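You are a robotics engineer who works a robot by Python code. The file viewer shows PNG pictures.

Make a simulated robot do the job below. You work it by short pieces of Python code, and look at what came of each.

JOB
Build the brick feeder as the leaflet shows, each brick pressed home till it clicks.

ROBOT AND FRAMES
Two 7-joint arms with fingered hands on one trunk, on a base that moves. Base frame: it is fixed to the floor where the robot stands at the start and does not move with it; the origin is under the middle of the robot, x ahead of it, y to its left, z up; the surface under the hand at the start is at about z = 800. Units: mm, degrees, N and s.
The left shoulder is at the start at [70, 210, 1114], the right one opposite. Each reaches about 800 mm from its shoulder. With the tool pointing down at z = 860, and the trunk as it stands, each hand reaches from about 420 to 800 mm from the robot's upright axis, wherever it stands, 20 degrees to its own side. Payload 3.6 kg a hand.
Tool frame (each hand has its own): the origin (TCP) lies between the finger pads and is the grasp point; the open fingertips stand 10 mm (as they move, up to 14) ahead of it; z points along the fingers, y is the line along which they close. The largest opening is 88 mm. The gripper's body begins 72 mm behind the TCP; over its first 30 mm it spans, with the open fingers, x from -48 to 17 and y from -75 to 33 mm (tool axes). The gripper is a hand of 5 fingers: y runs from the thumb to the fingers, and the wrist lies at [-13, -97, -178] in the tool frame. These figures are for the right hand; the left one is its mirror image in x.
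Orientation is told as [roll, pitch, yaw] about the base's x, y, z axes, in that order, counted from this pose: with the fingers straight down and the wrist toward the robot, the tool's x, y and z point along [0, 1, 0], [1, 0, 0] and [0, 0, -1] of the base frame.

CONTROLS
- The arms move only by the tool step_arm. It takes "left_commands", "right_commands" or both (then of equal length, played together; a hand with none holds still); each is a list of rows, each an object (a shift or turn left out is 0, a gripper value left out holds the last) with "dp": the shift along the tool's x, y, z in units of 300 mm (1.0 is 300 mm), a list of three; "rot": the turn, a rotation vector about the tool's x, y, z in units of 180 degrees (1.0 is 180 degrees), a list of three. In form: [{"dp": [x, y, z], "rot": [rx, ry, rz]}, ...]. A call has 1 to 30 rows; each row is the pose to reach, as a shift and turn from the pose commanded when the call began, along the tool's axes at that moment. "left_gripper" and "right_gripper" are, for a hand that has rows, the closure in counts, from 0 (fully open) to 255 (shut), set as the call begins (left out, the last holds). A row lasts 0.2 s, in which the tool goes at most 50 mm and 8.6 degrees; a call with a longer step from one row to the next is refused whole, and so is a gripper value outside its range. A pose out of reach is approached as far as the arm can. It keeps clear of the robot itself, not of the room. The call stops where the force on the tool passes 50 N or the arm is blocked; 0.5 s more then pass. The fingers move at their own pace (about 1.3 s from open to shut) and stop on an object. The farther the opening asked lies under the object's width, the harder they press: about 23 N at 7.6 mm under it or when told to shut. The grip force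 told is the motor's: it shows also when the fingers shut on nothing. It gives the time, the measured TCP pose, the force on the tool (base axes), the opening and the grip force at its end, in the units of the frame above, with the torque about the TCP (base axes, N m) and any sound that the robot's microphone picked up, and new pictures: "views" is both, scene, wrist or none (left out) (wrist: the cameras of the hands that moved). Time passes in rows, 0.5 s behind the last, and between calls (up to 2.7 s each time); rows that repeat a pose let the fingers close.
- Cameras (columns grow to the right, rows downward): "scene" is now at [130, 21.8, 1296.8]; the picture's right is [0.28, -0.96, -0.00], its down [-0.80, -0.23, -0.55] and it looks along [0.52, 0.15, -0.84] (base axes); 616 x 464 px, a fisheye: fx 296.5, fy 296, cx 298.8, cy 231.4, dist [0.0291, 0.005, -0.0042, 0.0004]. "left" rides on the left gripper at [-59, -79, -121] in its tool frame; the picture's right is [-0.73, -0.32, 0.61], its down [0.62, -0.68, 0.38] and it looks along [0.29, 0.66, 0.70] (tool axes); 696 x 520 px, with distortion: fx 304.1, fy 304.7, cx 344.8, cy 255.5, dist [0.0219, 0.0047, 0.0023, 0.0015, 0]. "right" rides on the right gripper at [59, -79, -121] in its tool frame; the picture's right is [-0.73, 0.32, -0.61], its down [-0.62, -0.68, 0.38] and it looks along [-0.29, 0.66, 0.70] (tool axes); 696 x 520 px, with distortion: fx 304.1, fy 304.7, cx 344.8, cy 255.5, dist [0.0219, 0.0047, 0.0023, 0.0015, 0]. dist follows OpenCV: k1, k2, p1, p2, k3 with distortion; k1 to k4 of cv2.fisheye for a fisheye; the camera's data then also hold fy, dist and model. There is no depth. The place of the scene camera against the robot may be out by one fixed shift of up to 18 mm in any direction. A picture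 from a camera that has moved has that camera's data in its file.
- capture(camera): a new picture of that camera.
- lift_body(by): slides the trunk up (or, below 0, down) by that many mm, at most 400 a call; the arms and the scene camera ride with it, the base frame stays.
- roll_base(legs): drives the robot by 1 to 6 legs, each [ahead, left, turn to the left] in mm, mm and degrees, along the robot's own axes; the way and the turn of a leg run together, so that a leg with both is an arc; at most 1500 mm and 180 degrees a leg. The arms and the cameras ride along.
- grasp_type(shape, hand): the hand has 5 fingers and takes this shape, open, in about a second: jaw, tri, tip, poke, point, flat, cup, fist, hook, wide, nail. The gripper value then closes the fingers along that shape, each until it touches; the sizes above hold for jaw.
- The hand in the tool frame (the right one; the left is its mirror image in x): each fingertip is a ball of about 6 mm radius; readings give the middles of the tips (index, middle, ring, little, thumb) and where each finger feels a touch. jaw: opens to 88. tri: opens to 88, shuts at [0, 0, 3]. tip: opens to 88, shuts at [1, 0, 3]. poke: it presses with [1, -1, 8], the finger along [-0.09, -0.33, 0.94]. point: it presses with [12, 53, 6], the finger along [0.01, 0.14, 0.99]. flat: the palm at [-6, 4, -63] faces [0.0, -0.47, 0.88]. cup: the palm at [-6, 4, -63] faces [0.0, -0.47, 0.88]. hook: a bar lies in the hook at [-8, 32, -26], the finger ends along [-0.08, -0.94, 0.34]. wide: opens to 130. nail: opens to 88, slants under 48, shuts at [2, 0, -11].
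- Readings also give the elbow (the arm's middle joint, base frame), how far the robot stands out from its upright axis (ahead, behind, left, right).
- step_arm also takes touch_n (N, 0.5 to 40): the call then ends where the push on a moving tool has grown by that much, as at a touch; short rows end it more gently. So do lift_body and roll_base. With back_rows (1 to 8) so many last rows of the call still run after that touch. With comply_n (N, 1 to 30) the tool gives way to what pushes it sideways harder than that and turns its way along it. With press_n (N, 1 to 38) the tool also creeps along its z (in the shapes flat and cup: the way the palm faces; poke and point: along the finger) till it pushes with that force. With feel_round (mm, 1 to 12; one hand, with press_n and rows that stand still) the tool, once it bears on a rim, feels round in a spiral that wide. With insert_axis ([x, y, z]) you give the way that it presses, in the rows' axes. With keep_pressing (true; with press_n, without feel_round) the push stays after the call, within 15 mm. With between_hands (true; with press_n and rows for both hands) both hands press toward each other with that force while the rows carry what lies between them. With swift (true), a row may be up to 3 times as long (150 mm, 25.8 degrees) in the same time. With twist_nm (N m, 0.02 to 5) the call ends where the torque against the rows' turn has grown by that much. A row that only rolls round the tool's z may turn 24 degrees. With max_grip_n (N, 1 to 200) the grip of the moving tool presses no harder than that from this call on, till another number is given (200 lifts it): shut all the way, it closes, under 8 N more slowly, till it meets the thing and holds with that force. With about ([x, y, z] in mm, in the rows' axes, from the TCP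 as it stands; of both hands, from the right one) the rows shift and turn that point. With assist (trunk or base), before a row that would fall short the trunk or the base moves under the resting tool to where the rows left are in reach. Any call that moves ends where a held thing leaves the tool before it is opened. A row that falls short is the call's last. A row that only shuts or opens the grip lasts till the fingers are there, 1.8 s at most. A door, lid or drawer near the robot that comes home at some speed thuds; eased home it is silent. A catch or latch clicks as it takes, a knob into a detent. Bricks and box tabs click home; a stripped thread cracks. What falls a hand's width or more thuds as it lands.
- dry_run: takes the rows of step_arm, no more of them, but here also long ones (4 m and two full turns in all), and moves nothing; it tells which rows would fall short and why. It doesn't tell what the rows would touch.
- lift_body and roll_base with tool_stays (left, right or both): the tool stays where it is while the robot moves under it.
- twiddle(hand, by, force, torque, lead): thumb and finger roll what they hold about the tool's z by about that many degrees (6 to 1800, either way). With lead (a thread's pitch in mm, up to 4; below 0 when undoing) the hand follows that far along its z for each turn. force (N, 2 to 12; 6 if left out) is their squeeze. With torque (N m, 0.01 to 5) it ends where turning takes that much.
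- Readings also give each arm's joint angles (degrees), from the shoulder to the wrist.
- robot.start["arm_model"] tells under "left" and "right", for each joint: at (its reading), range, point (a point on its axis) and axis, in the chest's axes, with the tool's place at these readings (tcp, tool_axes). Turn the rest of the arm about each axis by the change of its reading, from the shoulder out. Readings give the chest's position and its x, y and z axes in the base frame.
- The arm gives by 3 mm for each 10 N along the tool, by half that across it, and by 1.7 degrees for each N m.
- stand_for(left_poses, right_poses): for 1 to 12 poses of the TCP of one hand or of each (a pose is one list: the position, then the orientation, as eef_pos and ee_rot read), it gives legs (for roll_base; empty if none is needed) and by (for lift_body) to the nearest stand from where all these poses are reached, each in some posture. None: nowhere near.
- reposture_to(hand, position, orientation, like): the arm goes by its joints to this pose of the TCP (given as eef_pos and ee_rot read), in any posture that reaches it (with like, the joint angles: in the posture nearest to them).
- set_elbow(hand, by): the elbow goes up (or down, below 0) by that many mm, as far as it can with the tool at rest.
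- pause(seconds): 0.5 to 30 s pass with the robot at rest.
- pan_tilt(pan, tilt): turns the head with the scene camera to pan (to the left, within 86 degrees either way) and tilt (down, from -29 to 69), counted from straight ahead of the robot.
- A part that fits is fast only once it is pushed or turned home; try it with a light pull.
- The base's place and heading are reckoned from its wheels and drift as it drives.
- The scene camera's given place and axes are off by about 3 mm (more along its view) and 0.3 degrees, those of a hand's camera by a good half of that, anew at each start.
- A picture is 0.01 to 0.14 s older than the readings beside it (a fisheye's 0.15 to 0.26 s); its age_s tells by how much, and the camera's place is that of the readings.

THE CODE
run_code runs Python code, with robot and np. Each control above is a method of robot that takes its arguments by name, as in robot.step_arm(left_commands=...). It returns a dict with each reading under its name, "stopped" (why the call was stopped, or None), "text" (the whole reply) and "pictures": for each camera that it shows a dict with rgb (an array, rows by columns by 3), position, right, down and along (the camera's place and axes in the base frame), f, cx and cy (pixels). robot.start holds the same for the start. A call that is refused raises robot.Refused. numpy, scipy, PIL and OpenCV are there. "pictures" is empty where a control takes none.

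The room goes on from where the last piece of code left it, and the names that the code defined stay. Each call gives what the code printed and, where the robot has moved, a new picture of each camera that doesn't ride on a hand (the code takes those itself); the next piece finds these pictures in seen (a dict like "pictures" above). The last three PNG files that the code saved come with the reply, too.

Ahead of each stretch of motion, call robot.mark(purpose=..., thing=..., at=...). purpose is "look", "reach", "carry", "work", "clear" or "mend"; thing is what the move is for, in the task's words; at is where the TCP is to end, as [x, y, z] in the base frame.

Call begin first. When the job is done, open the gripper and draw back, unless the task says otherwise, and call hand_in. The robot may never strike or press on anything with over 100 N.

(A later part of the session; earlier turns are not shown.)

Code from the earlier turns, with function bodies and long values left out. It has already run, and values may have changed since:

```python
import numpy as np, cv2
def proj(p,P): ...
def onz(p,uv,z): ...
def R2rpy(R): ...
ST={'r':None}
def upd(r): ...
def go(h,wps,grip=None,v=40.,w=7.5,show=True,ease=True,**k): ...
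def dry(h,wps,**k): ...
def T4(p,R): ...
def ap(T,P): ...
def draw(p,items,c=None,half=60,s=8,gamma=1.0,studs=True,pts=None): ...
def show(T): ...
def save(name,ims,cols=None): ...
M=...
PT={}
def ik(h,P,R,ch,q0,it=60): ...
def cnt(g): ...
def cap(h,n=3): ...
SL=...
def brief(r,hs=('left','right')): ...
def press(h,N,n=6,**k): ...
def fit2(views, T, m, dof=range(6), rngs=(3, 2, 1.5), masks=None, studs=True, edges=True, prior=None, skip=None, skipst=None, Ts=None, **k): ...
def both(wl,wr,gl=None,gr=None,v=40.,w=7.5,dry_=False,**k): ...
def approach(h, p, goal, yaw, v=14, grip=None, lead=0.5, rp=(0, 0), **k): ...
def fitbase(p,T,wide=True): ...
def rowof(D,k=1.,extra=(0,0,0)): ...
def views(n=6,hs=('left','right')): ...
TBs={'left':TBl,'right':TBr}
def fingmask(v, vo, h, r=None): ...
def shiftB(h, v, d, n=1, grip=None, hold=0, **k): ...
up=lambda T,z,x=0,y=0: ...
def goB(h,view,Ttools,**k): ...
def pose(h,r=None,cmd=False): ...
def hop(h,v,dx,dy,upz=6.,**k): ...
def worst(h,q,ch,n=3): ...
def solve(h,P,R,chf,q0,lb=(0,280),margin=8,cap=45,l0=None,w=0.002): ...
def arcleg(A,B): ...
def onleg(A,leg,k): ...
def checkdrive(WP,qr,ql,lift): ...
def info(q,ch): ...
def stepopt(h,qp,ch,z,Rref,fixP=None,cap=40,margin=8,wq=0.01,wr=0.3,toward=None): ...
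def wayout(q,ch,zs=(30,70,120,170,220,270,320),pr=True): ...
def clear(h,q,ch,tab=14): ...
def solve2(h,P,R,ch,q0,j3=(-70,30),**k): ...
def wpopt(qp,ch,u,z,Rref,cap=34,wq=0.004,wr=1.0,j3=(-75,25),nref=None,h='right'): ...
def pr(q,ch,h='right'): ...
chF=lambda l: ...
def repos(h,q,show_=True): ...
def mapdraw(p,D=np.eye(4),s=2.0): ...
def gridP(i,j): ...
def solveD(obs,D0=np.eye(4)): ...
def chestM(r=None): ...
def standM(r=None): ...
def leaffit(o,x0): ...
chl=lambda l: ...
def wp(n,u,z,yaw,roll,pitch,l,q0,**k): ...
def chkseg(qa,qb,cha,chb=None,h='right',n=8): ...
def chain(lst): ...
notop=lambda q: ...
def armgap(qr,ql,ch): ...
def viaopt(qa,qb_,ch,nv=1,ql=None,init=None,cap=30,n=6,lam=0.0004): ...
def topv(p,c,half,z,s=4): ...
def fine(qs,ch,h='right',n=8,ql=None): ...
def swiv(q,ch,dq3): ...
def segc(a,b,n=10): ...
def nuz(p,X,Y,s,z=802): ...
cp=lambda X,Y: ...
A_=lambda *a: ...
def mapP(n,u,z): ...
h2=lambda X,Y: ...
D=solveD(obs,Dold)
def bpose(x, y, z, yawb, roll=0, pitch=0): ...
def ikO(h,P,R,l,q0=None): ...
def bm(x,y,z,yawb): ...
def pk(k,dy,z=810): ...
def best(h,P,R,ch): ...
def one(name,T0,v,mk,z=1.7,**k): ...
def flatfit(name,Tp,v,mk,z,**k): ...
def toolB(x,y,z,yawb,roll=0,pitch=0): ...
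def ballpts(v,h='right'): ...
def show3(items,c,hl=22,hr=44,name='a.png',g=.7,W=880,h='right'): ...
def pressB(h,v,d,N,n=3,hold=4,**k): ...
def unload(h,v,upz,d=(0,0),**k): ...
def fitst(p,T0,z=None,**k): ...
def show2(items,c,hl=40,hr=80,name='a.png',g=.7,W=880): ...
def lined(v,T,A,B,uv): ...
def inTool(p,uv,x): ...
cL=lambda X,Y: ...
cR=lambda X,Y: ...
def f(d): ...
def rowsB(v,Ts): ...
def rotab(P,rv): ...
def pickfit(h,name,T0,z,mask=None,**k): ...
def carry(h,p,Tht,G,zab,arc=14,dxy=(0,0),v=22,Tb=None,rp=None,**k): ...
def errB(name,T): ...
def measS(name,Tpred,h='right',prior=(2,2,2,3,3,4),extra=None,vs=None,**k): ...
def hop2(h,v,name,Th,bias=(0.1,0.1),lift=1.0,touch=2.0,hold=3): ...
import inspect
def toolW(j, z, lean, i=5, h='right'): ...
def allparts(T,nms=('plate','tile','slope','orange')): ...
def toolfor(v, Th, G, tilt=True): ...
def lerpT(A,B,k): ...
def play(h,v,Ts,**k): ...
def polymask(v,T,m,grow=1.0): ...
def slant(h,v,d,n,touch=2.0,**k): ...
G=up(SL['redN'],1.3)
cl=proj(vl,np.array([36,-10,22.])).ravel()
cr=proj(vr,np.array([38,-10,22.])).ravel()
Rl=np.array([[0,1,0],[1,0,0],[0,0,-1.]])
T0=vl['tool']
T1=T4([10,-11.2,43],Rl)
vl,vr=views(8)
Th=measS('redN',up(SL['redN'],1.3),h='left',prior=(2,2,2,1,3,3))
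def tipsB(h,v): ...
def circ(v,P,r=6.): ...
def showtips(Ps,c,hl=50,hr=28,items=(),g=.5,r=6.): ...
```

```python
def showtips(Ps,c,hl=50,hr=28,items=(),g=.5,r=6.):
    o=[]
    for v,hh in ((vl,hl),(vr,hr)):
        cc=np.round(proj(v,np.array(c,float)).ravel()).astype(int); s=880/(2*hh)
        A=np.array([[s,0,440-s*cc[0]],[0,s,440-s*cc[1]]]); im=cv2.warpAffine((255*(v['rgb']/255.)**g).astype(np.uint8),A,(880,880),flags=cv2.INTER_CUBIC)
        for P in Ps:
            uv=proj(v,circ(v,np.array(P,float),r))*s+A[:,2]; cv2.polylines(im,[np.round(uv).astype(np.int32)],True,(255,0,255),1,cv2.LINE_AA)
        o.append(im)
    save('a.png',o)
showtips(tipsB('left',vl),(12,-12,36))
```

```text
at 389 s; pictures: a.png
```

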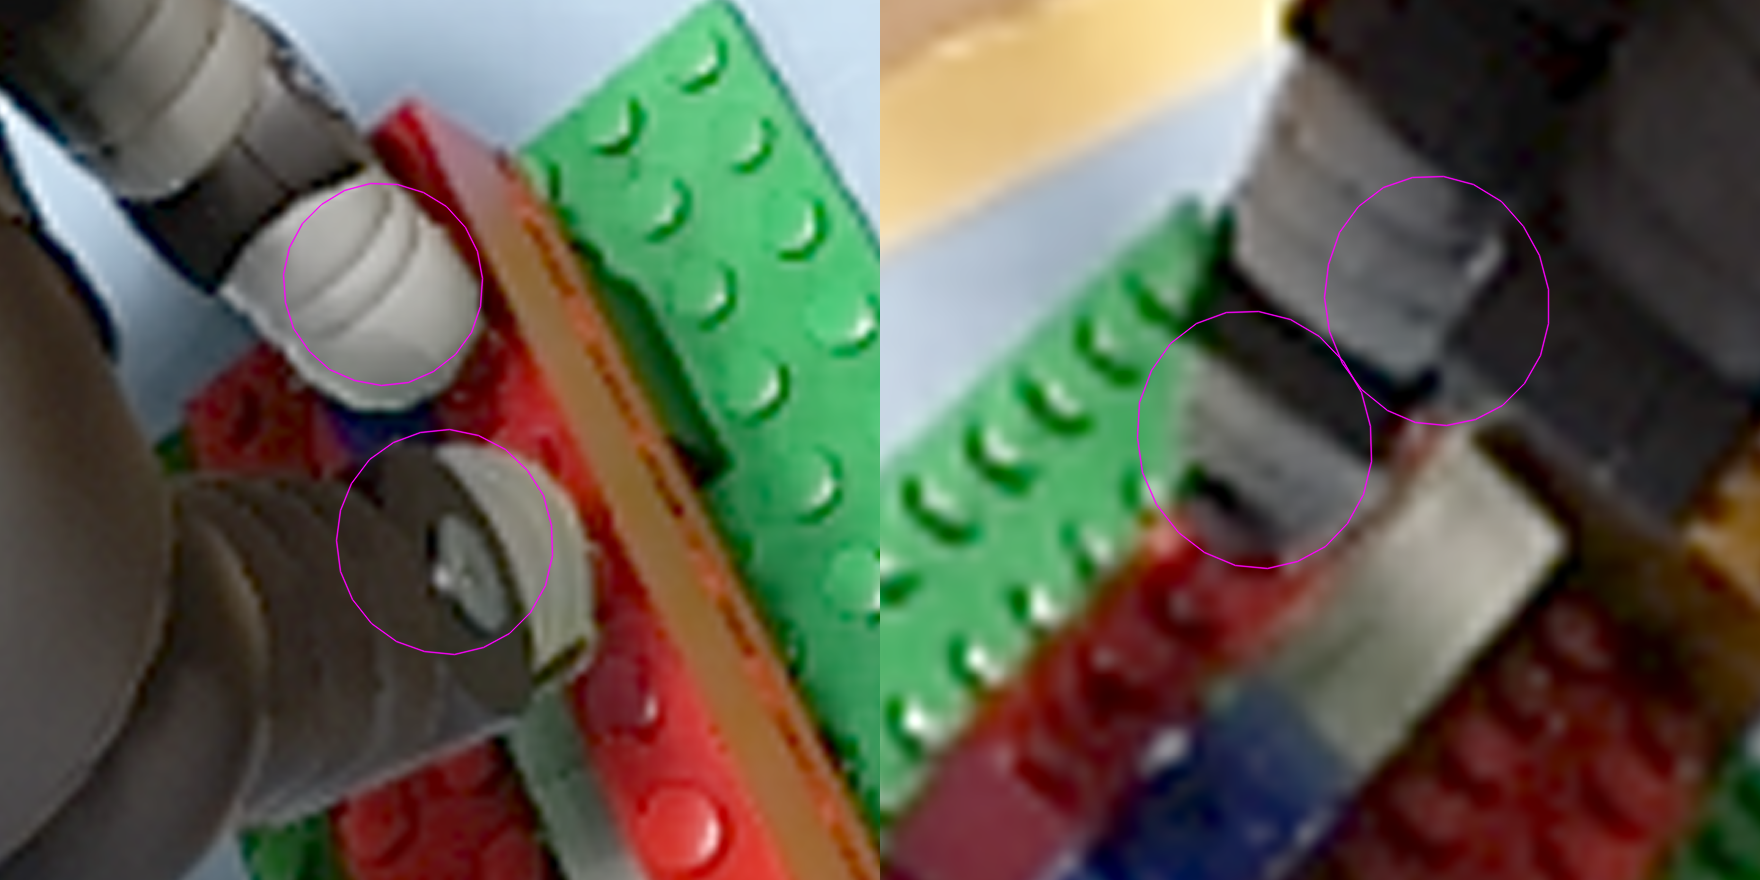

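```python
r=shiftB('left',vl,(-2.0,1.3,-1.5),n=1,hold=1)
r=press('left',36,n=14)
vl,vr=views(8); print(show(vl['tool']))
Th=measS('redN',SL['redN'],h='left',prior=(2,2,2,1,3,3))
show2([(SL['redN'],M['redN'])],Th[:3,3]+[0,0,10],hl=100,hr=55,g=.5)
```

```text
t=389.3 stopped=None
 left pos [335.4, -166.8, 842.1] rot [0.5, -0.2, -57.3] F [-0.8, 0.3, 0.6] M [0.02, 0.01, 0.0] gap 6.2 grip 0.0 q [82, -8, -144, 75, 52, 0, 45]
   tips [[-1.3, 8.8, 4.0], [7.7, -2.7, -40.2], [0.5, -8.9, 1.6]]
  > stops so far: 1
t=392.3 stopped=None
 left pos [334.8, -167.3, 832.7] rot [0.6, -0.2, -57.3] F [-5.1, 4.7, 36.5] M [0.14, 0.22, 0.02] gap 7.4 grip 7.2 q [81, -10, -146, 72, 52, 2, 46]
   tips [[-2.3, 0.7, 0.5], [7.4, -1.9, -49.2], [0.4, -4.9, -0.3]]
  > left_mean force: [-3.55, 2.78, 27.94]
  > left_touch: [-, -, -, -, [-2.0, -6.1, 5.8]]
  > heard: click
  > stops so far: 1
base left [ 341.77 -152.82  798.81   -0.06   -0.17  -57.28] (0.11, 400)
base right [ 336.71 -153.95  798.31   -0.      0.03  -57.3 ] (0.15, 508)
[   8.71  -12.18   33.9  -179.86   -0.59   89.93]
redN err(i,j,z,r,p,yaw) [-0.22 -0.36  0.03 -1.86  0.36  0.29] (0.39, 284)  pred [0. 0. 0. 0. 0. 0.]
at 392 s; pictures: scene, a.png
```

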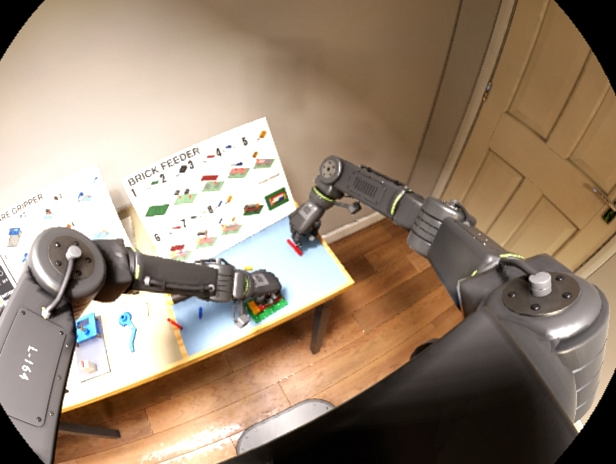

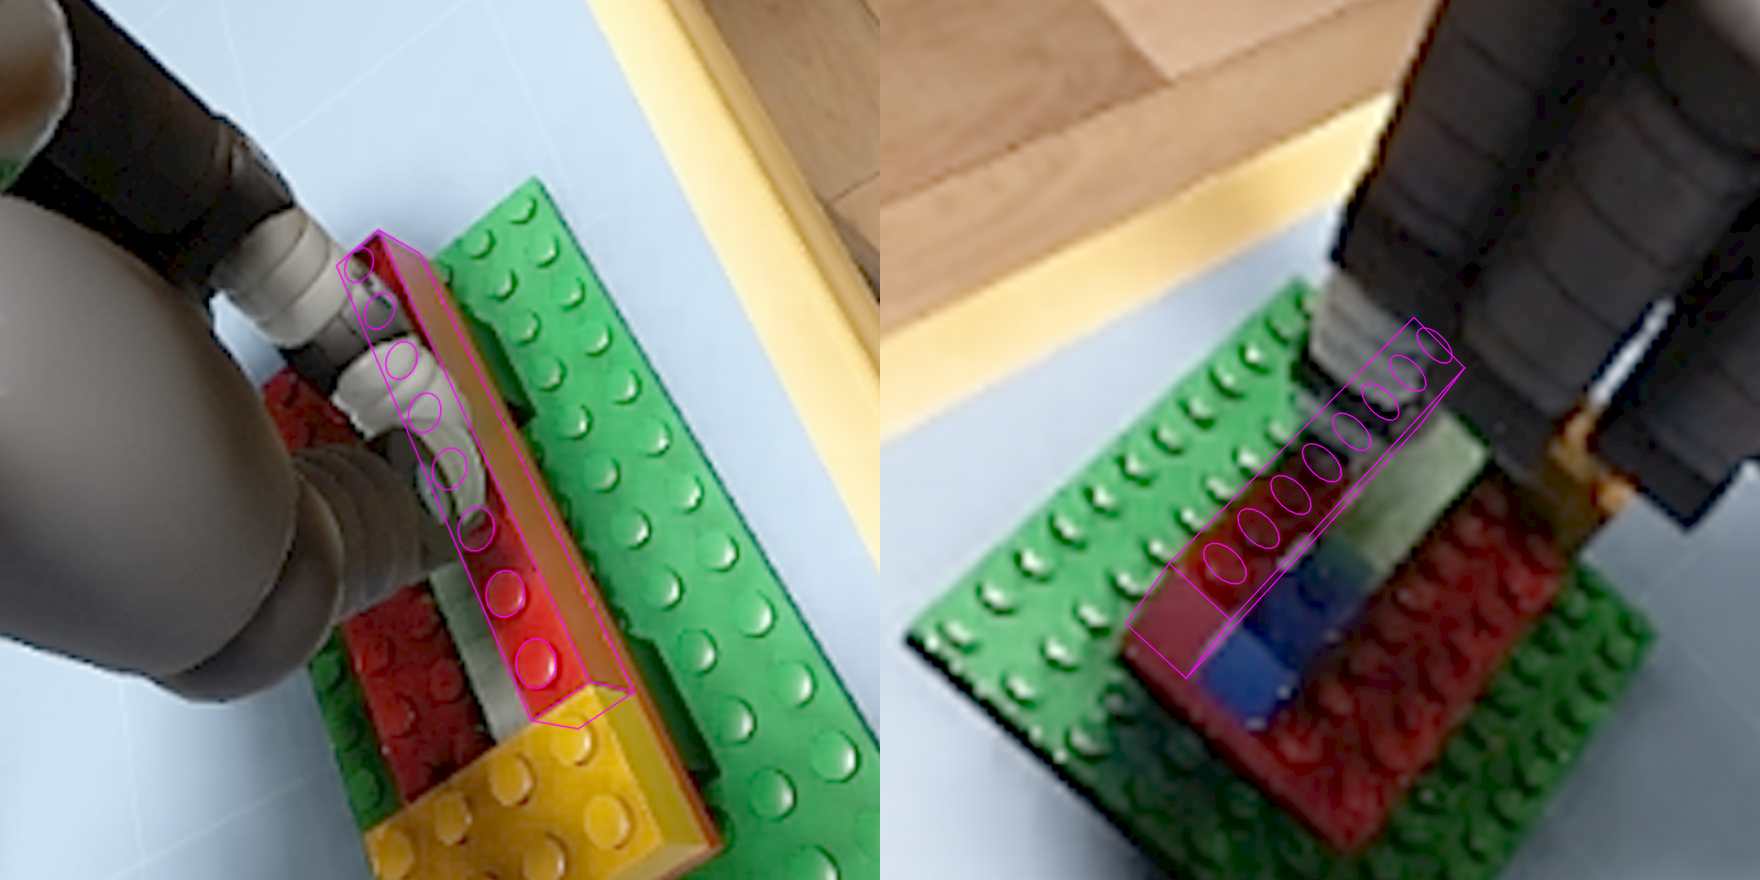

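```python
TA=D@PT['redA']; 
prr=cap('right',8)
save('a.png',[draw(prr,[(T4(np.r_[TA[:2,3],798.3],TA[:3,:3]),M['redA'])],half=90,s=5,gamma=.7)])
print(show(TA))
sc=robot.capture(camera='scene'); 
print(sc['pictures'].keys() if 'pictures' in sc else sc.keys())
```

```text
[ 507.66 -237.44  800.47    0.      0.     34.34]
dict_keys(['scene'])
at 392 s; pictures: a.png
```

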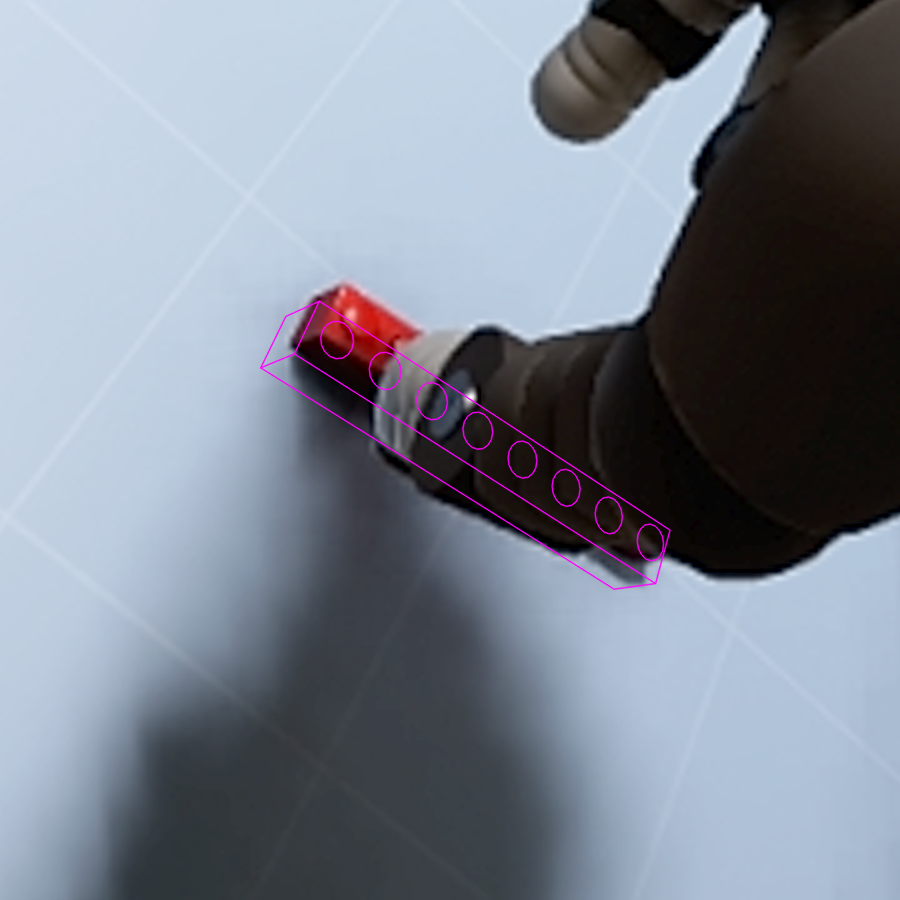

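```python
c=proj(prr,np.r_[TA[:2,3],798.3]).ravel()
T0=T4(np.r_[TA[:2,3],798.3],TA[:3,:3])
uvm=proj(prr,ap(T0,np.array([[-31.9,3.9,9.6]])))[0]; uva=uvm+np.array([346-319,283-301])/5
dP=onz(prr,uva[None],807.9)[0]-onz(prr,uvm[None],807.9)[0]; print(dP)
T0[:2,3]+=dP[:2]
TA2,e=fit2([prr],T0,M['redA'],dof=(0,1,5),rngs=(2,1.5),masks=[fingmask(prr,prr,'right')],inner=True,prior=(T0,(3,3,3,1,1,1))); print(show(TA2),e)
save('a.png',[draw(prr,[(TA2,M['redA'])],half=90,s=5,gamma=.7)])
pL,RL=pose('left'); pR,RR=pose('right'); off=pR-prr['tool'][:3,3]; print(off)
Pl=ap(TBs['left'],np.array([[-140,62,58+50.]]))[0]; print(Pl)
wl=[(pL+[0,0,14],RL),(pL+[-2,8,36],RL),(Pl,[0,0,-68])]
wr=[(np.r_[TA2[:2,3]+off[:2],pR[2]+3],[0,0,show(TA2)[5]+90])]
rr=both(wl,wr,dry_=True)
```

```text
[-0.41  4.81  0.  ]
[ 507.01 -232.81  798.3     0.      0.     34.41] (0.15, 63)
[ 2.59 -0.55 -0.79]
[318.18  -1.2  906.34]
8 every row is in reach
left fingertips at the last pose, as now bent (base frame): [[317.0, -3.0, 909.0], [325.0, 4.0, 959.0], [337.0, 10.0, 965.0], [346.0, 14.0, 969.0], [317.0, 4.0, 910.0]]
right fingertips at the last pose, as now bent (base frame): [[501.0, -217.0, 868.0], [519.0, -231.0, 911.0], [532.0, -226.0, 918.0], [540.0, -222.0, 923.0], [523.0, -249.0, 868.0]]
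at 392 s; pictures: scene, a.png
```

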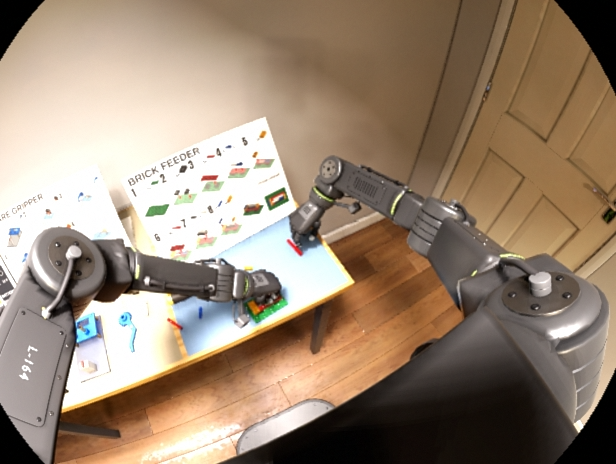

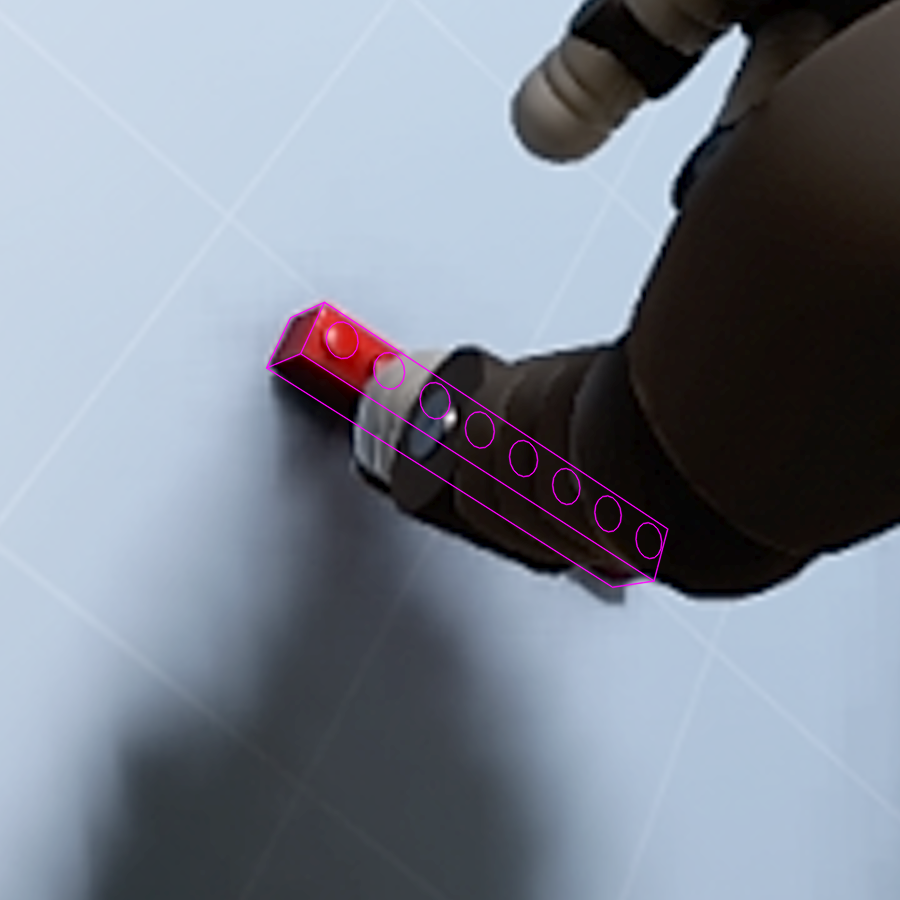

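```python
robot.mark(purpose='clear',thing='red 1x8 brick',at=[float(x) for x in Pl])
r=unload('left',vl,upz=20)
robot.mark(purpose='reach',thing='second red 1x8 brick',at=[float(TA2[0,3]),float(TA2[1,3]),811.])
pR,RR=pose('right')
r=both([(Pl,[0,0,-68])],[(np.r_[TA2[:2,3],871],[0,0,show(TA2)[5]+90])])
r=upd(robot.lift_body(by=-45)); brief(r)
p,Tp=pickfit('right','redA',TA2,798.5,mask='red')
```

```text
t=393.6 stopped=stopped in row 4 (left hand): the held thing left the tool; the commanded pose is now the measured one
 left pos [335.5, -168.0, 841.7] rot [0.5, -0.2, -57.3] F [0.1, 0.8, 0.1] M [0.02, -0.01, -0.03] gap 5.8 grip 0.2 q [82, -8, -144, 75, 52, 0, 45]
   tips [[-0.8, 7.8, 2.4], [6.9, -3.0, -41.8], [-0.3, -8.2, 2.3]]
  > stops so far: 1
t=396.4 stopped=None
 left pos [318.4, -2.9, 905.5] rot [0.1, -0.1, -67.8] F [0.1, -0.4, -0.3] M [-0.01, -0.01, -0.01] gap 6.8 grip 0.1 q [95, 14, -147, 83, 5, 21, 73]
   tips [[-0.8, 7.8, 2.4], [8.6, -2.5, -38.8], [0.4, -9.1, 1.2]]
 right pos [505.3, -232.0, 870.2] rot [-0.2, 0.0, 124.3] F [-0.5, -0.5, 1.0] M [0.05, 0.0, 0.01] gap 24.4 grip 0.0 q [53, 32, -64, 42, 104, -76, -104]
   tips [[-0.5, 18.9, 2.9], [-7.2, -3.5, -39.6], [0.2, -19.3, 3.1]]
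  > stops so far: 1
t=397.6 stopped=None
 left pos [317.4, -2.1, 860.6] rot [0.1, -0.1, -67.8] F [0.3, -0.2, -0.3] M [-0.01, -0.01, 0.01] gap 6.8 grip 0.0 q [94, 14, -146, 83, 4, 21, 74]
   tips [[-0.8, 7.8, 2.4], [8.6, -2.5, -38.8], [0.4, -9.1, 1.2]]
 right pos [505.3, -231.2, 825.1] rot [-0.2, 0.0, 124.3] F [-0.6, 0.0, -0.1] M [0.0, -0.02, 0.01] gap 24.4 grip 0.0 q [53, 32, -63, 41, 104, -76, -104]
   tips [[-0.5, 18.9, 2.9], [-7.2, -3.5, -39.6], [0.2, -19.3, 3.1]]
  > stops so far: 1
redA [ 506.01 -233.    798.5     0.      0.     34.93] (0.12, 80) tool in part [ -3.55   3.54  27.12 179.88   0.26 179.42]
at 398 s; pictures: scene, a.png
```

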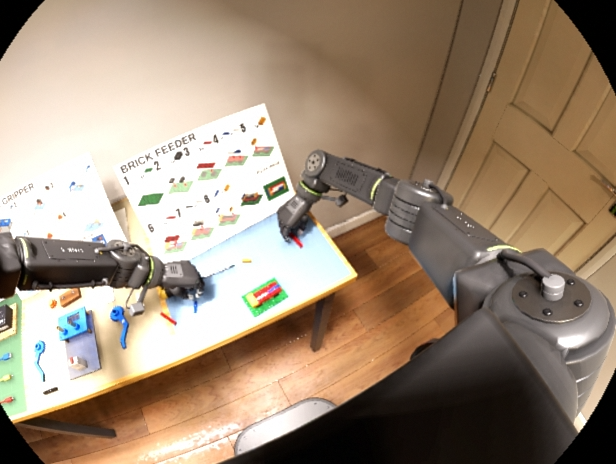

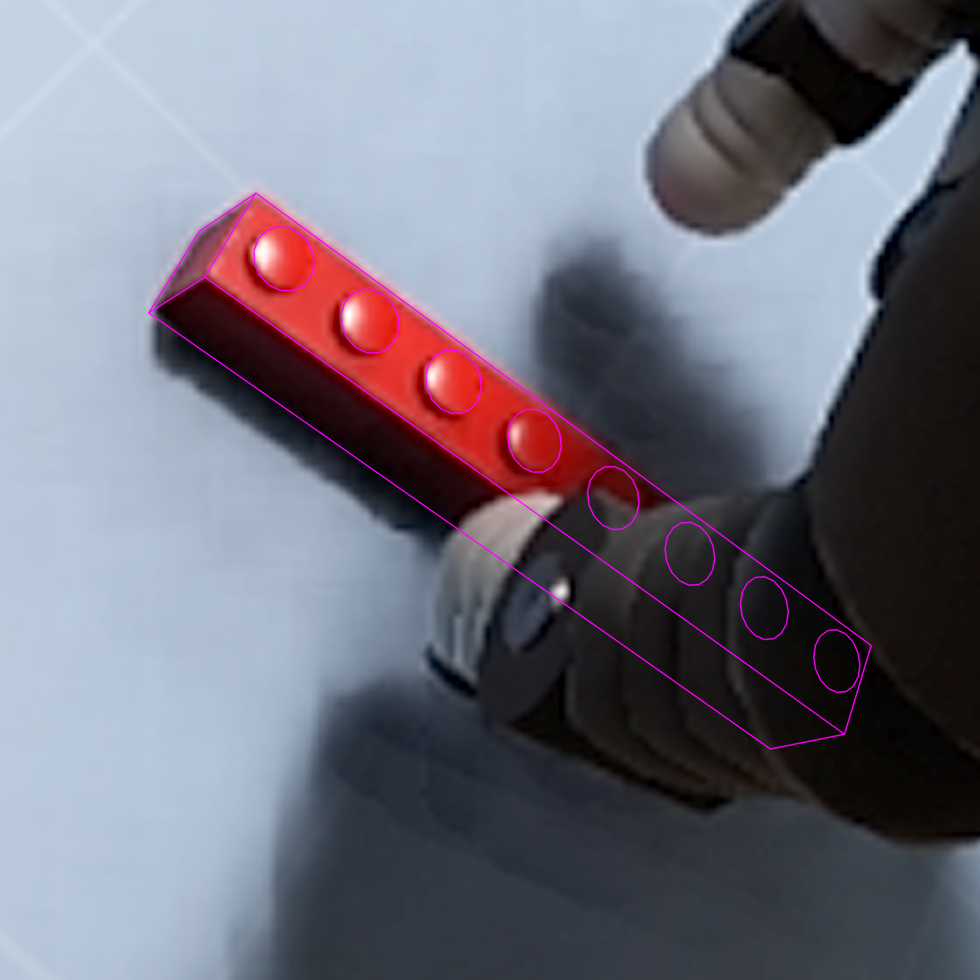

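```python
goal=ap(Tp,np.array([[0.,0.,13.2]]))[0]
r=approach('right',p,goal,124.9,v=7)
p2=cap('right',8)
T,e=fit2([p2],Tp,M['redA'],dof=(0,1,5),rngs=(4,3,2,1.5),masks=[fingmask(p2,p2,'right')],inner=True); print(show(T),e,show(np.linalg.inv(T)@p2['tool']))
T6,e=fit2([p2],T,M['redA'],dof=(0,1,2,5),rngs=(2,1.5),masks=[fingmask(p2,p2,'right')],inner=True); print(show(T6),e,show(np.linalg.inv(T6)@p2['tool']))
save('a.png',[draw(p2,[(T,M['redA'])],half=90,s=5,gamma=.7)])
```

```text
t=398.9 stopped=None
 right pos [509.9, -232.4, 811.2] rot [0.2, 0.3, 124.8] F [-0.3, -0.5, 0.4] M [0.0, -0.01, -0.02] gap 24.4 grip 0.0 q [54, 27, -63, 30, 103, -77, -110]
   tips [[-0.5, 18.9, 2.9], [-7.2, -3.5, -39.6], [0.2, -19.3, 3.1]]
  > stops so far: 1
[ 505.97 -232.39  798.5     0.      0.     34.82] (0.15, 141) [   0.67    0.34   12.27 -179.88   -0.06 -179.97]
[ 505.99 -232.51  798.67    0.      0.     34.83] (0.16, 142) [   0.73    0.45   12.09 -179.88   -0.06 -179.97]
at 399 s; pictures: scene, a.png
```

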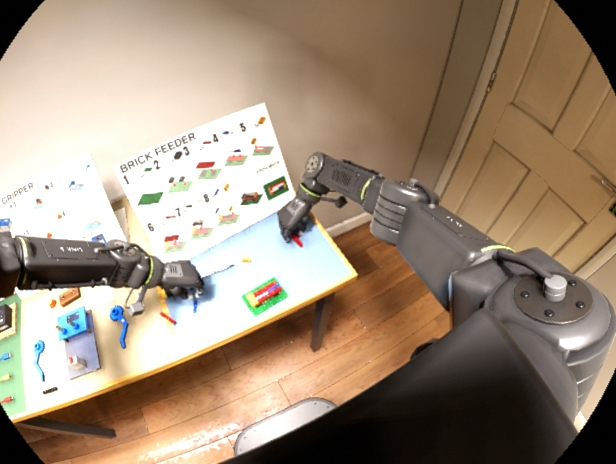

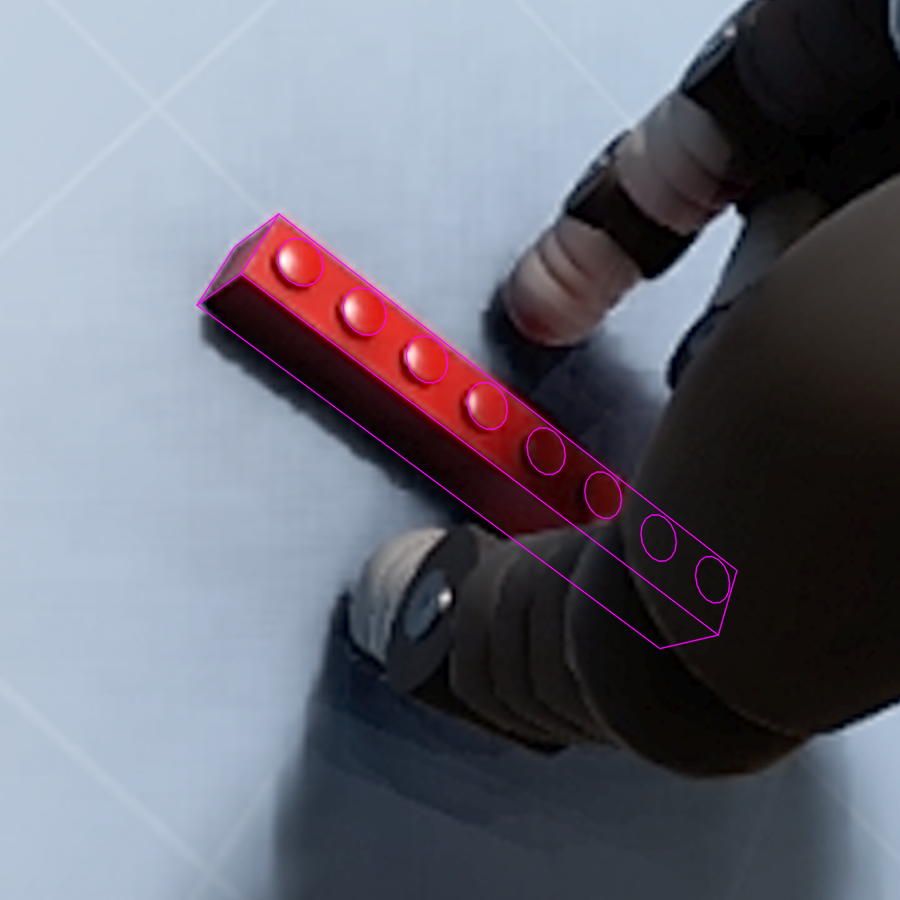

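```python
r=upd(robot.step_arm(right_commands=[{'dp':[0,0,0]}],right_gripper=255,max_grip_n=7)); brief(r,('right',))
p3=cap('right',8); T,e=fit2([p3],T,M['redA'],dof=(0,1,5),rngs=(5,4,3,2,1.5),masks=[fingmask(p3,p3,'right')],inner=True); print(show(T),e,show(np.linalg.inv(T)@p3['tool']))
T6,e=fit2([p3],T,M['redA'],rngs=(2,1.5),masks=[fingmask(p3,p3,'right')],inner=True,prior=(T,(1,1,.5,5,2,2))); print(show(T6),e)
Tp=T; Tht=np.linalg.inv(p3['tool'])@Tp
save('a.png',[draw(p3,[(T,M['redA'])],half=90,s=5,gamma=.7)])
pl=cap('left',8); TBs['left']=fitbase(pl,TBs['left']); TBs['right']=fitbase(p3,TBs['right'])
```

```text
t=400.8 stopped=None
 right pos [509.9, -232.3, 811.3] rot [0.2, 0.3, 124.8] F [-0.4, 0.1, -0.1] M [-0.03, 0.03, 0.0] gap 1.3 grip 7.3 q [54, 27, -63, 30, 103, -77, -110]
   tips [[0.9, 5.9, 4.8], [-6.7, -2.9, -44.2], [-1.4, -8.5, 1.5]]
  > right_mean force: [-0.26, 0.25, 0.36]
  > right_touch: [[1.4, 2.3, 4.2], -, -, -, [0.0, -4.8, 2.9]]
  > stops so far: 1
[ 505.74 -232.02  798.5     0.      0.     43.38] (0.25, 85) [   0.64   -0.14   12.32 -179.84   -0.05  171.47]
[ 506.23 -232.5   798.37   -3.94   -0.14   43.19] (0.11, 95)
base left [ 344.72 -155.69  799.98   -0.     -0.14  -57.12] (0.12, 508)
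base right [ 338.06 -155.23  799.1    -0.07    0.09  -57.11] (0.14, 480)
at 401 s; pictures: scene, a.png
```

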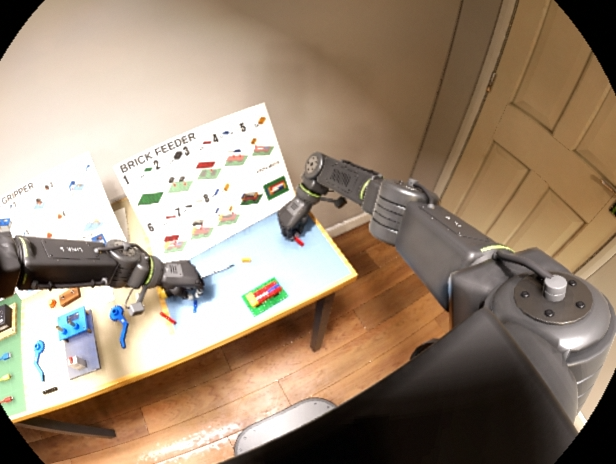

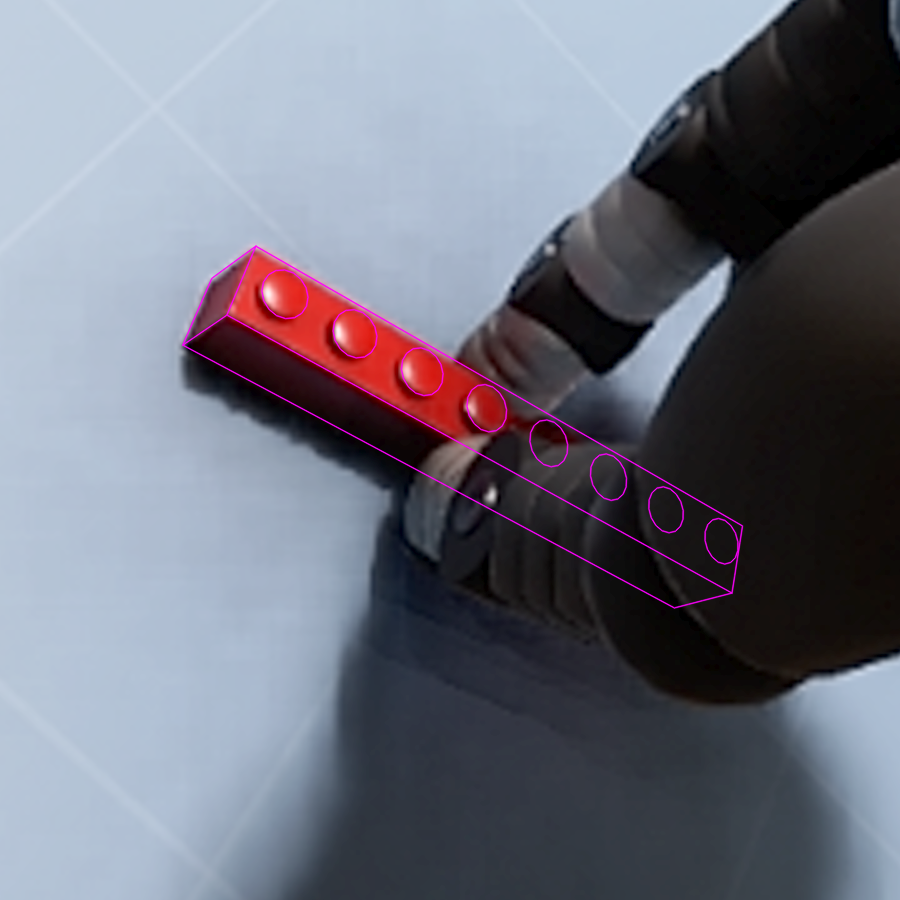

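```python
Tht=np.linalg.inv(p3['tool'])@T6; print(show(Tht))
def leanG(th,e,di=0,dj=0): return up(rotab([8,7.9,16],[-th,0,0])@SL['redF'],e,di,dj)
print(show(leanG(20,1.)))
Tg=TBs['right']@leanG(20,14,2,2)@np.linalg.inv(Tht); E=R2rpy(Tg[:3,:3]); print(Tg[:3,3],E)
p0,Ra=pose('right'); T0=T4(p0,Ra)
def W_(k,z): 
    T=lerpT(T0,Tg,k); return (np.r_[T[:2,3],z],T[:3,:3])
wps=[W_(.02,p0[2]+14),W_(.25,852),W_(.8,862),W_(1,Tg[2,3]+6),W_(1,Tg[2,3])]
dry('right',wps+[W_(1,Tg[2,3]-14)],v=28)
q=best('right',Tg[:3,3],Tg[:3,:3],chl(155)); print(np.round(q[0]),q[1])
q2=ik('right',Tg[:3,3],Tg[:3,:3],chl(155),np.array(ST['r']['right_joint angles'])); print(np.round(q2[0]),q2[1])
print(np.round(armgap(q[0],np.array(ST['r']['left_joint angles']),chl(155)).min()))
```

```text
[  0.51  -0.6   12.45 176.21   0.22 171.66]
[  8.     4.24  18.33 -20.     0.     0.  ]
[ 352.49 -158.65  842.22] [-2.12 16.15 24.23]
every row is in reach
right fingertips at the last pose, as now bent (base frame): [[356.0, -156.0, 823.0], [363.0, -160.0, 873.0], [368.0, -173.0, 880.0], [372.0, -181.0, 885.0], [344.0, -164.0, 829.0]]
[  76.   35. -119.  110.   40.  -63.   94.] 18.388718385923283
[  76.   35. -119.  110.   40.  -63.   94.] 18.369449535063268
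88.0
at 401 s; pictures: scene
```

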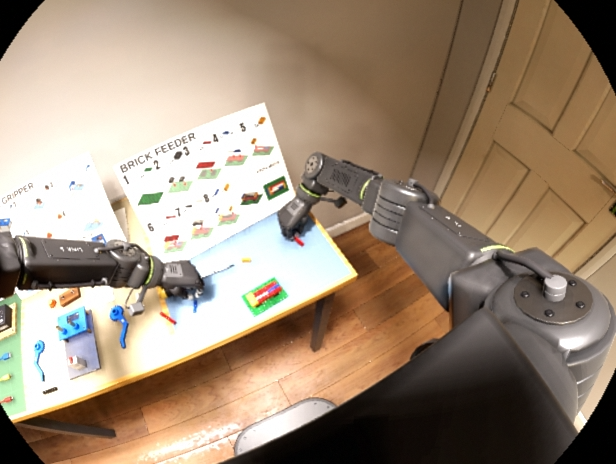

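```python
robot.mark(purpose='carry',thing='second red 1x8 brick',at=[float(x) for x in Tg[:3,3]-[0,0,13]])
r=go('right',wps,v=28)
vl,vr=views(8)
Tpred=vr['tool']@Tht; print(show(vr['tool']))
Th=measS('redF',Tpred,h='right',prior=(2,2,2,4,3,4))
show2([(Th,M['redF']),(SL['redN'],M['redN'])],Th[:3,3]+[0,0,0],hl=55,hr=100,g=.55)
```

```text
t=405.2 stopped=None
 right pos [351.6, -159.7, 843.5] rot [-2.2, 16.4, 24.6] F [-0.1, 0.0, 0.4] M [-0.02, -0.01, -0.01] gap 2.7 grip 7.1 q [47, 39, -80, 107, 33, -77, 71]
   tips [[2.0, 6.2, 3.7], [-6.6, -2.9, -48.9], [-0.6, -8.4, 2.7]]
  > right_touch: [[0.7, 1.9, 2.9], -, -, -, [0.9, -5.3, 3.3]]
  > stops so far: 1
base left [ 344.55 -155.53  800.22    0.08   -0.16  -57.07] (0.15, 503)
base right [ 342.41 -153.44  797.51    0.01    0.03  -57.05] (0.12, 428)
[   7.98    5.7    43.49 -163.65    2.2   172.41]
redF err(i,j,z,r,p,yaw) [ -1.3   -3.02  16.49 -19.1   -0.84  -3.63] (0.24, 254)  pred [ -0.61  -2.34  15.7  -20.29  -0.05   0.48]
at 405 s; pictures: scene, a.png
```

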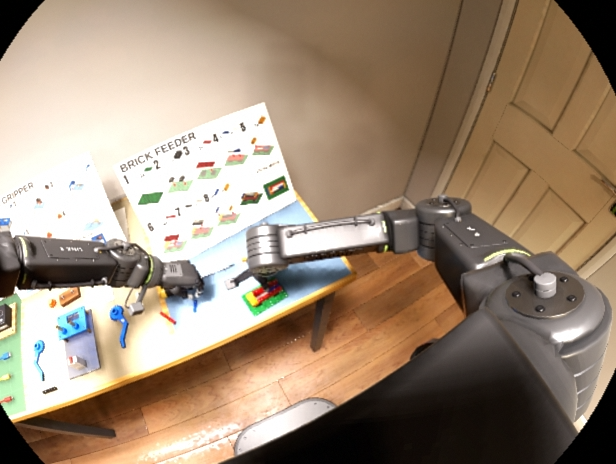

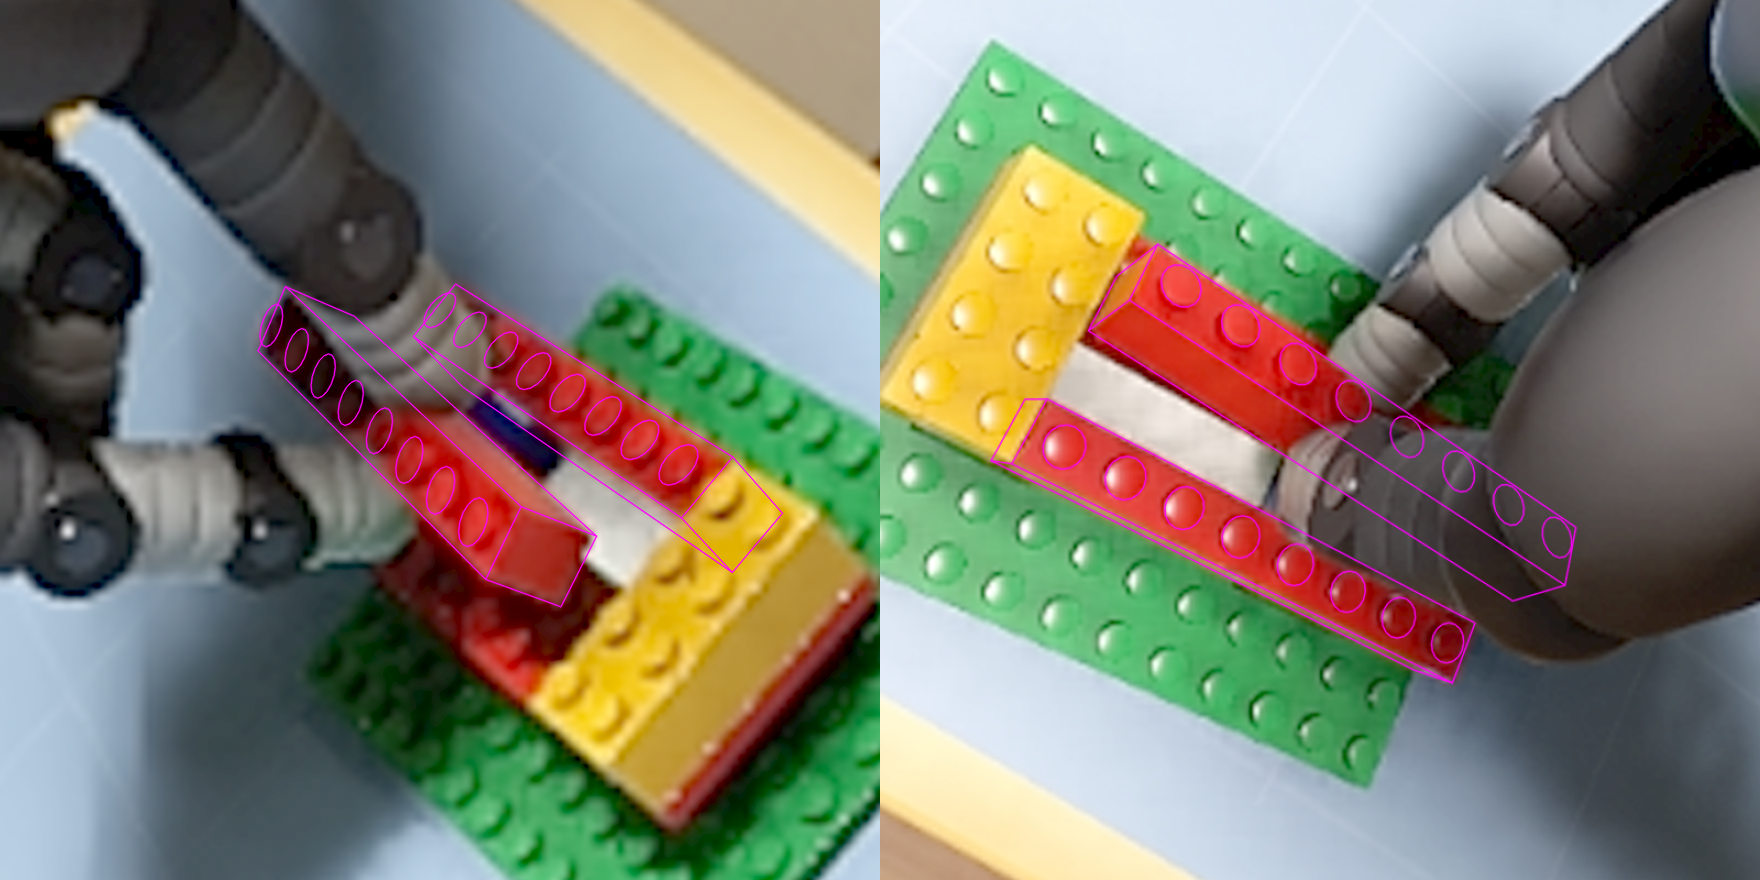

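```python
def errL(Th):
    P=ap(Th,np.array([[-31.9,3.9,0],[31.9,3.9,0],[-31.9,-3.9,0],[31.9,-3.9,0]])); s=show(Th)
    print(' outer edge: di %.2f  j %.2f %.2f  e %.2f %.2f | inner edge j %.2f %.2f z %.2f %.2f | roll %.1f'%(P[:2,0].mean()-8,P[0,1],P[1,1],P[0,2]-16,P[1,2]-16,P[2,1],P[3,1],P[2,2]-16,P[3,2]-16,s[3]))
T0=vr['tool']; Tht=np.linalg.inv(T0)@Th
T1=toolfor(vr,Th,leanG(20,12.5,1.8,1.2)); T2=toolfor(vr,Th,leanG(20,4.5,1.3,0.7))
r=play('right',vr,[lerpT(T0,T1,k) for k in (.5,1,1)]+[lerpT(T1,T2,k) for k in (.35,.7,1,1,1)])
vl,vr=views(8); Th=measS('redF',vr['tool']@Tht,h='right',prior=(2,2,2,4,3,4)); errL(Th)
show2([(Th,M['redF']),(SL['redN'],M['redN'])],Th[:3,3]+[0,0,3],hl=50,hr=100,g=.55)
```

```text
t=406.9 stopped=None
 right pos [357.2, -159.6, 829.6] rot [-1.3, 17.0, 28.4] F [-0.4, 0.2, 1.0] M [0.01, 0.02, -0.04] gap 2.7 grip 6.8 q [50, 39, -84, 104, 35, -72, 68]
   tips [[2.0, 6.2, 3.7], [-6.6, -2.9, -48.9], [-0.6, -8.4, 2.7]]
  > right_mean force: [-0.26, 0.06, -0.09]
  > right_touch: [[0.7, 1.7, 3.5], -, -, -, [-0.5, -4.7, 4.1]]
  > stops so far: 1
base left [ 344.55 -155.47  800.19    0.06   -0.14  -57.07] (0.13, 476)
base right [ 341.77 -154.71  797.91    0.03    0.04  -57.07] (0.12, 410)
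redF err(i,j,z,r,p,yaw) [  2.22   1.18   5.06 -18.93   0.21   0.36] (0.24, 262)  pred [  2.31   0.97   4.99 -19.79  -0.02  -0.09]
 outer edge: di 2.19  j 8.66 9.07  e 3.91 3.68 | inner edge j 1.29 1.69 z 6.44 6.21 | roll -18.9
at 407 s; pictures: scene, a.png
```

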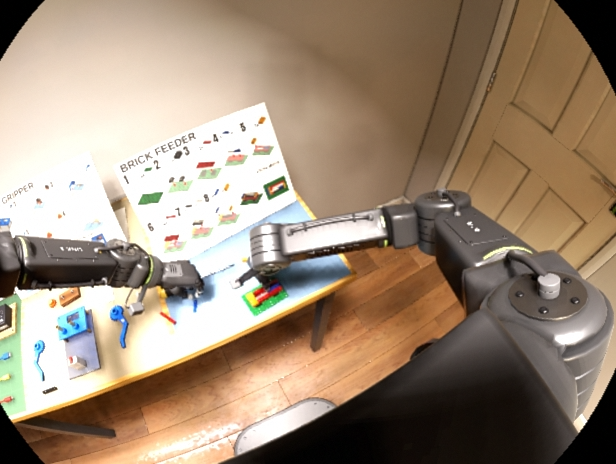

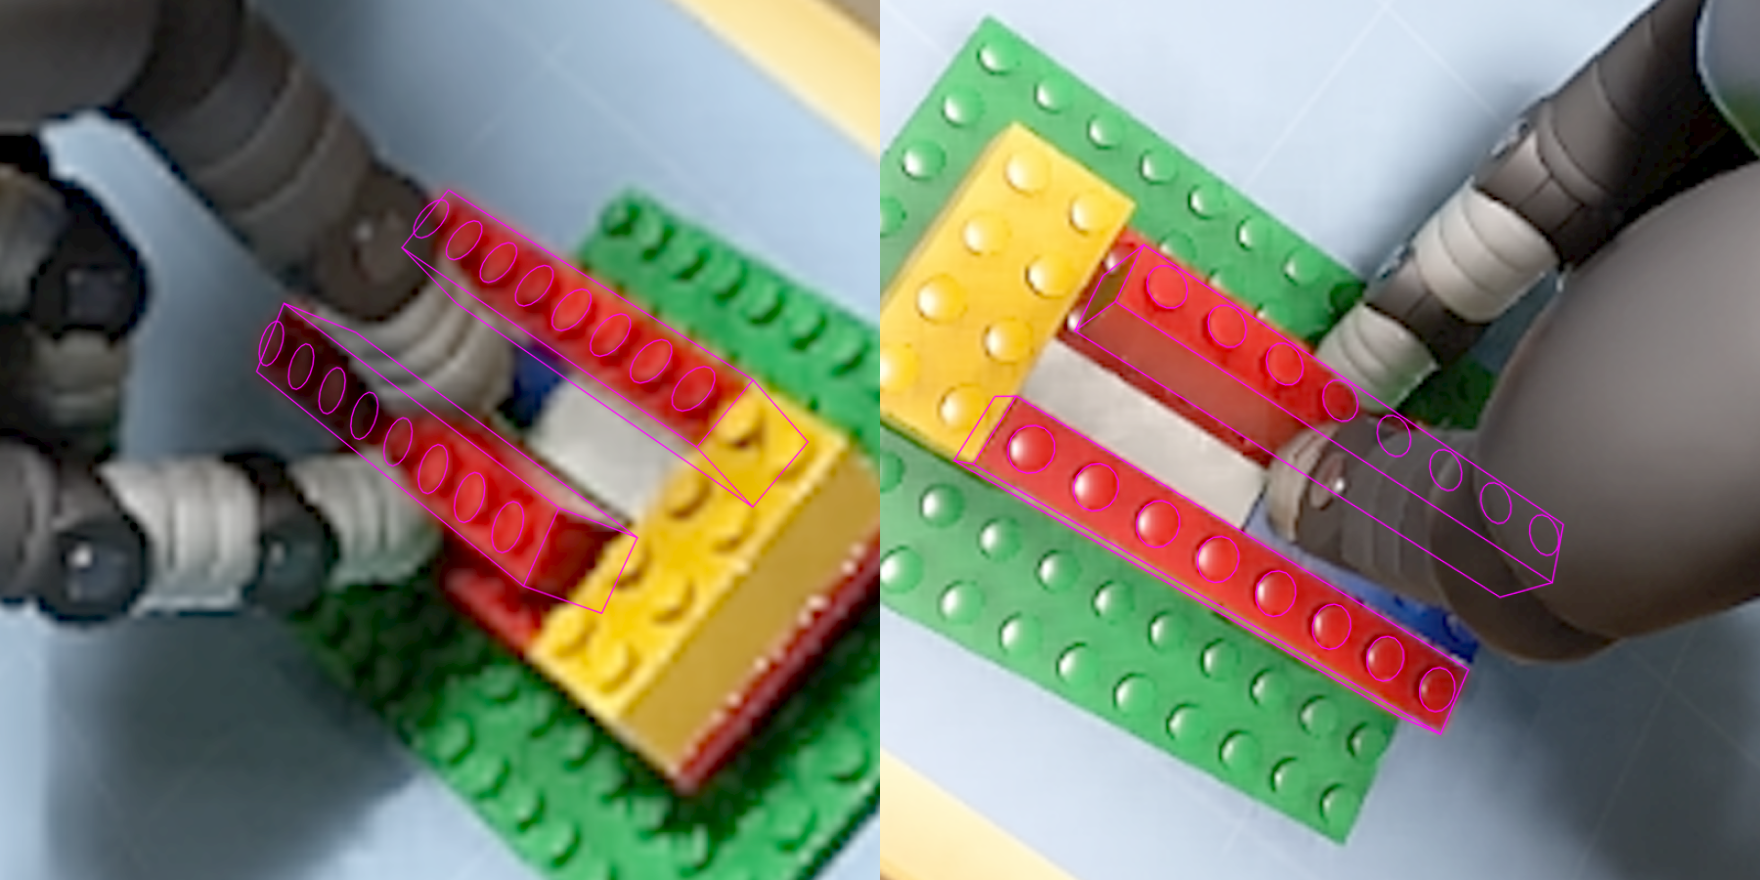

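```python
T0=vr['tool']; Tht=np.linalg.inv(T0)@Th
T1=toolfor(vr,Th,leanG(19.5,2.6,0.0,0.15)); T2=toolfor(vr,Th,leanG(19.5,1.2,-0.5,0.0))
r=play('right',vr,[lerpT(T0,T1,k) for k in (.35,.7,1,1)]+[lerpT(T1,T2,k) for k in (.35,.7,1,1)],touch_n=1.8)
vl,vr=views(8); Th=measS('redF',vr['tool']@Tht,h='right',prior=(2,2,2,4,3,4)); errL(Th)
show2([(Th,M['redF']),(SL['redN'],M['redN'])],Th[:3,3]+[0,0,3],hl=50,hr=100,g=.55)
```

```text
t=408.7 stopped=None
 right pos [355.3, -157.9, 829.2] rot [-1.5, 17.7, 28.0] F [-0.3, -0.5, 1.4] M [0.04, -0.03, 0.0] gap 2.7 grip 7.3 q [50, 39, -84, 104, 36, -72, 68]
   tips [[2.0, 6.2, 3.7], [-6.6, -2.9, -48.9], [-0.6, -8.4, 2.7]]
  > right_touch: [[1.9, 2.8, 4.3], -, -, -, [1.0, -5.8, 3.0]]
  > stops so far: 1
base left [ 344.58 -155.49  800.2     0.06   -0.15  -57.07] (0.13, 479)
base right [ 341.68 -154.1   797.66    0.      0.08  -57.  ] (0.12, 409)
redF err(i,j,z,r,p,yaw) [  0.04   0.09   4.43 -19.92  -0.43   0.27] (0.29, 259)  pred [ -0.21   0.14   4.34 -19.48   0.04  -0.03]
 outer edge: di 0.04  j 7.60 7.90  e 2.87 3.34 | inner edge j 0.27 0.57 z 5.52 6.00 | roll -19.9
at 409 s; pictures: scene, a.png
```

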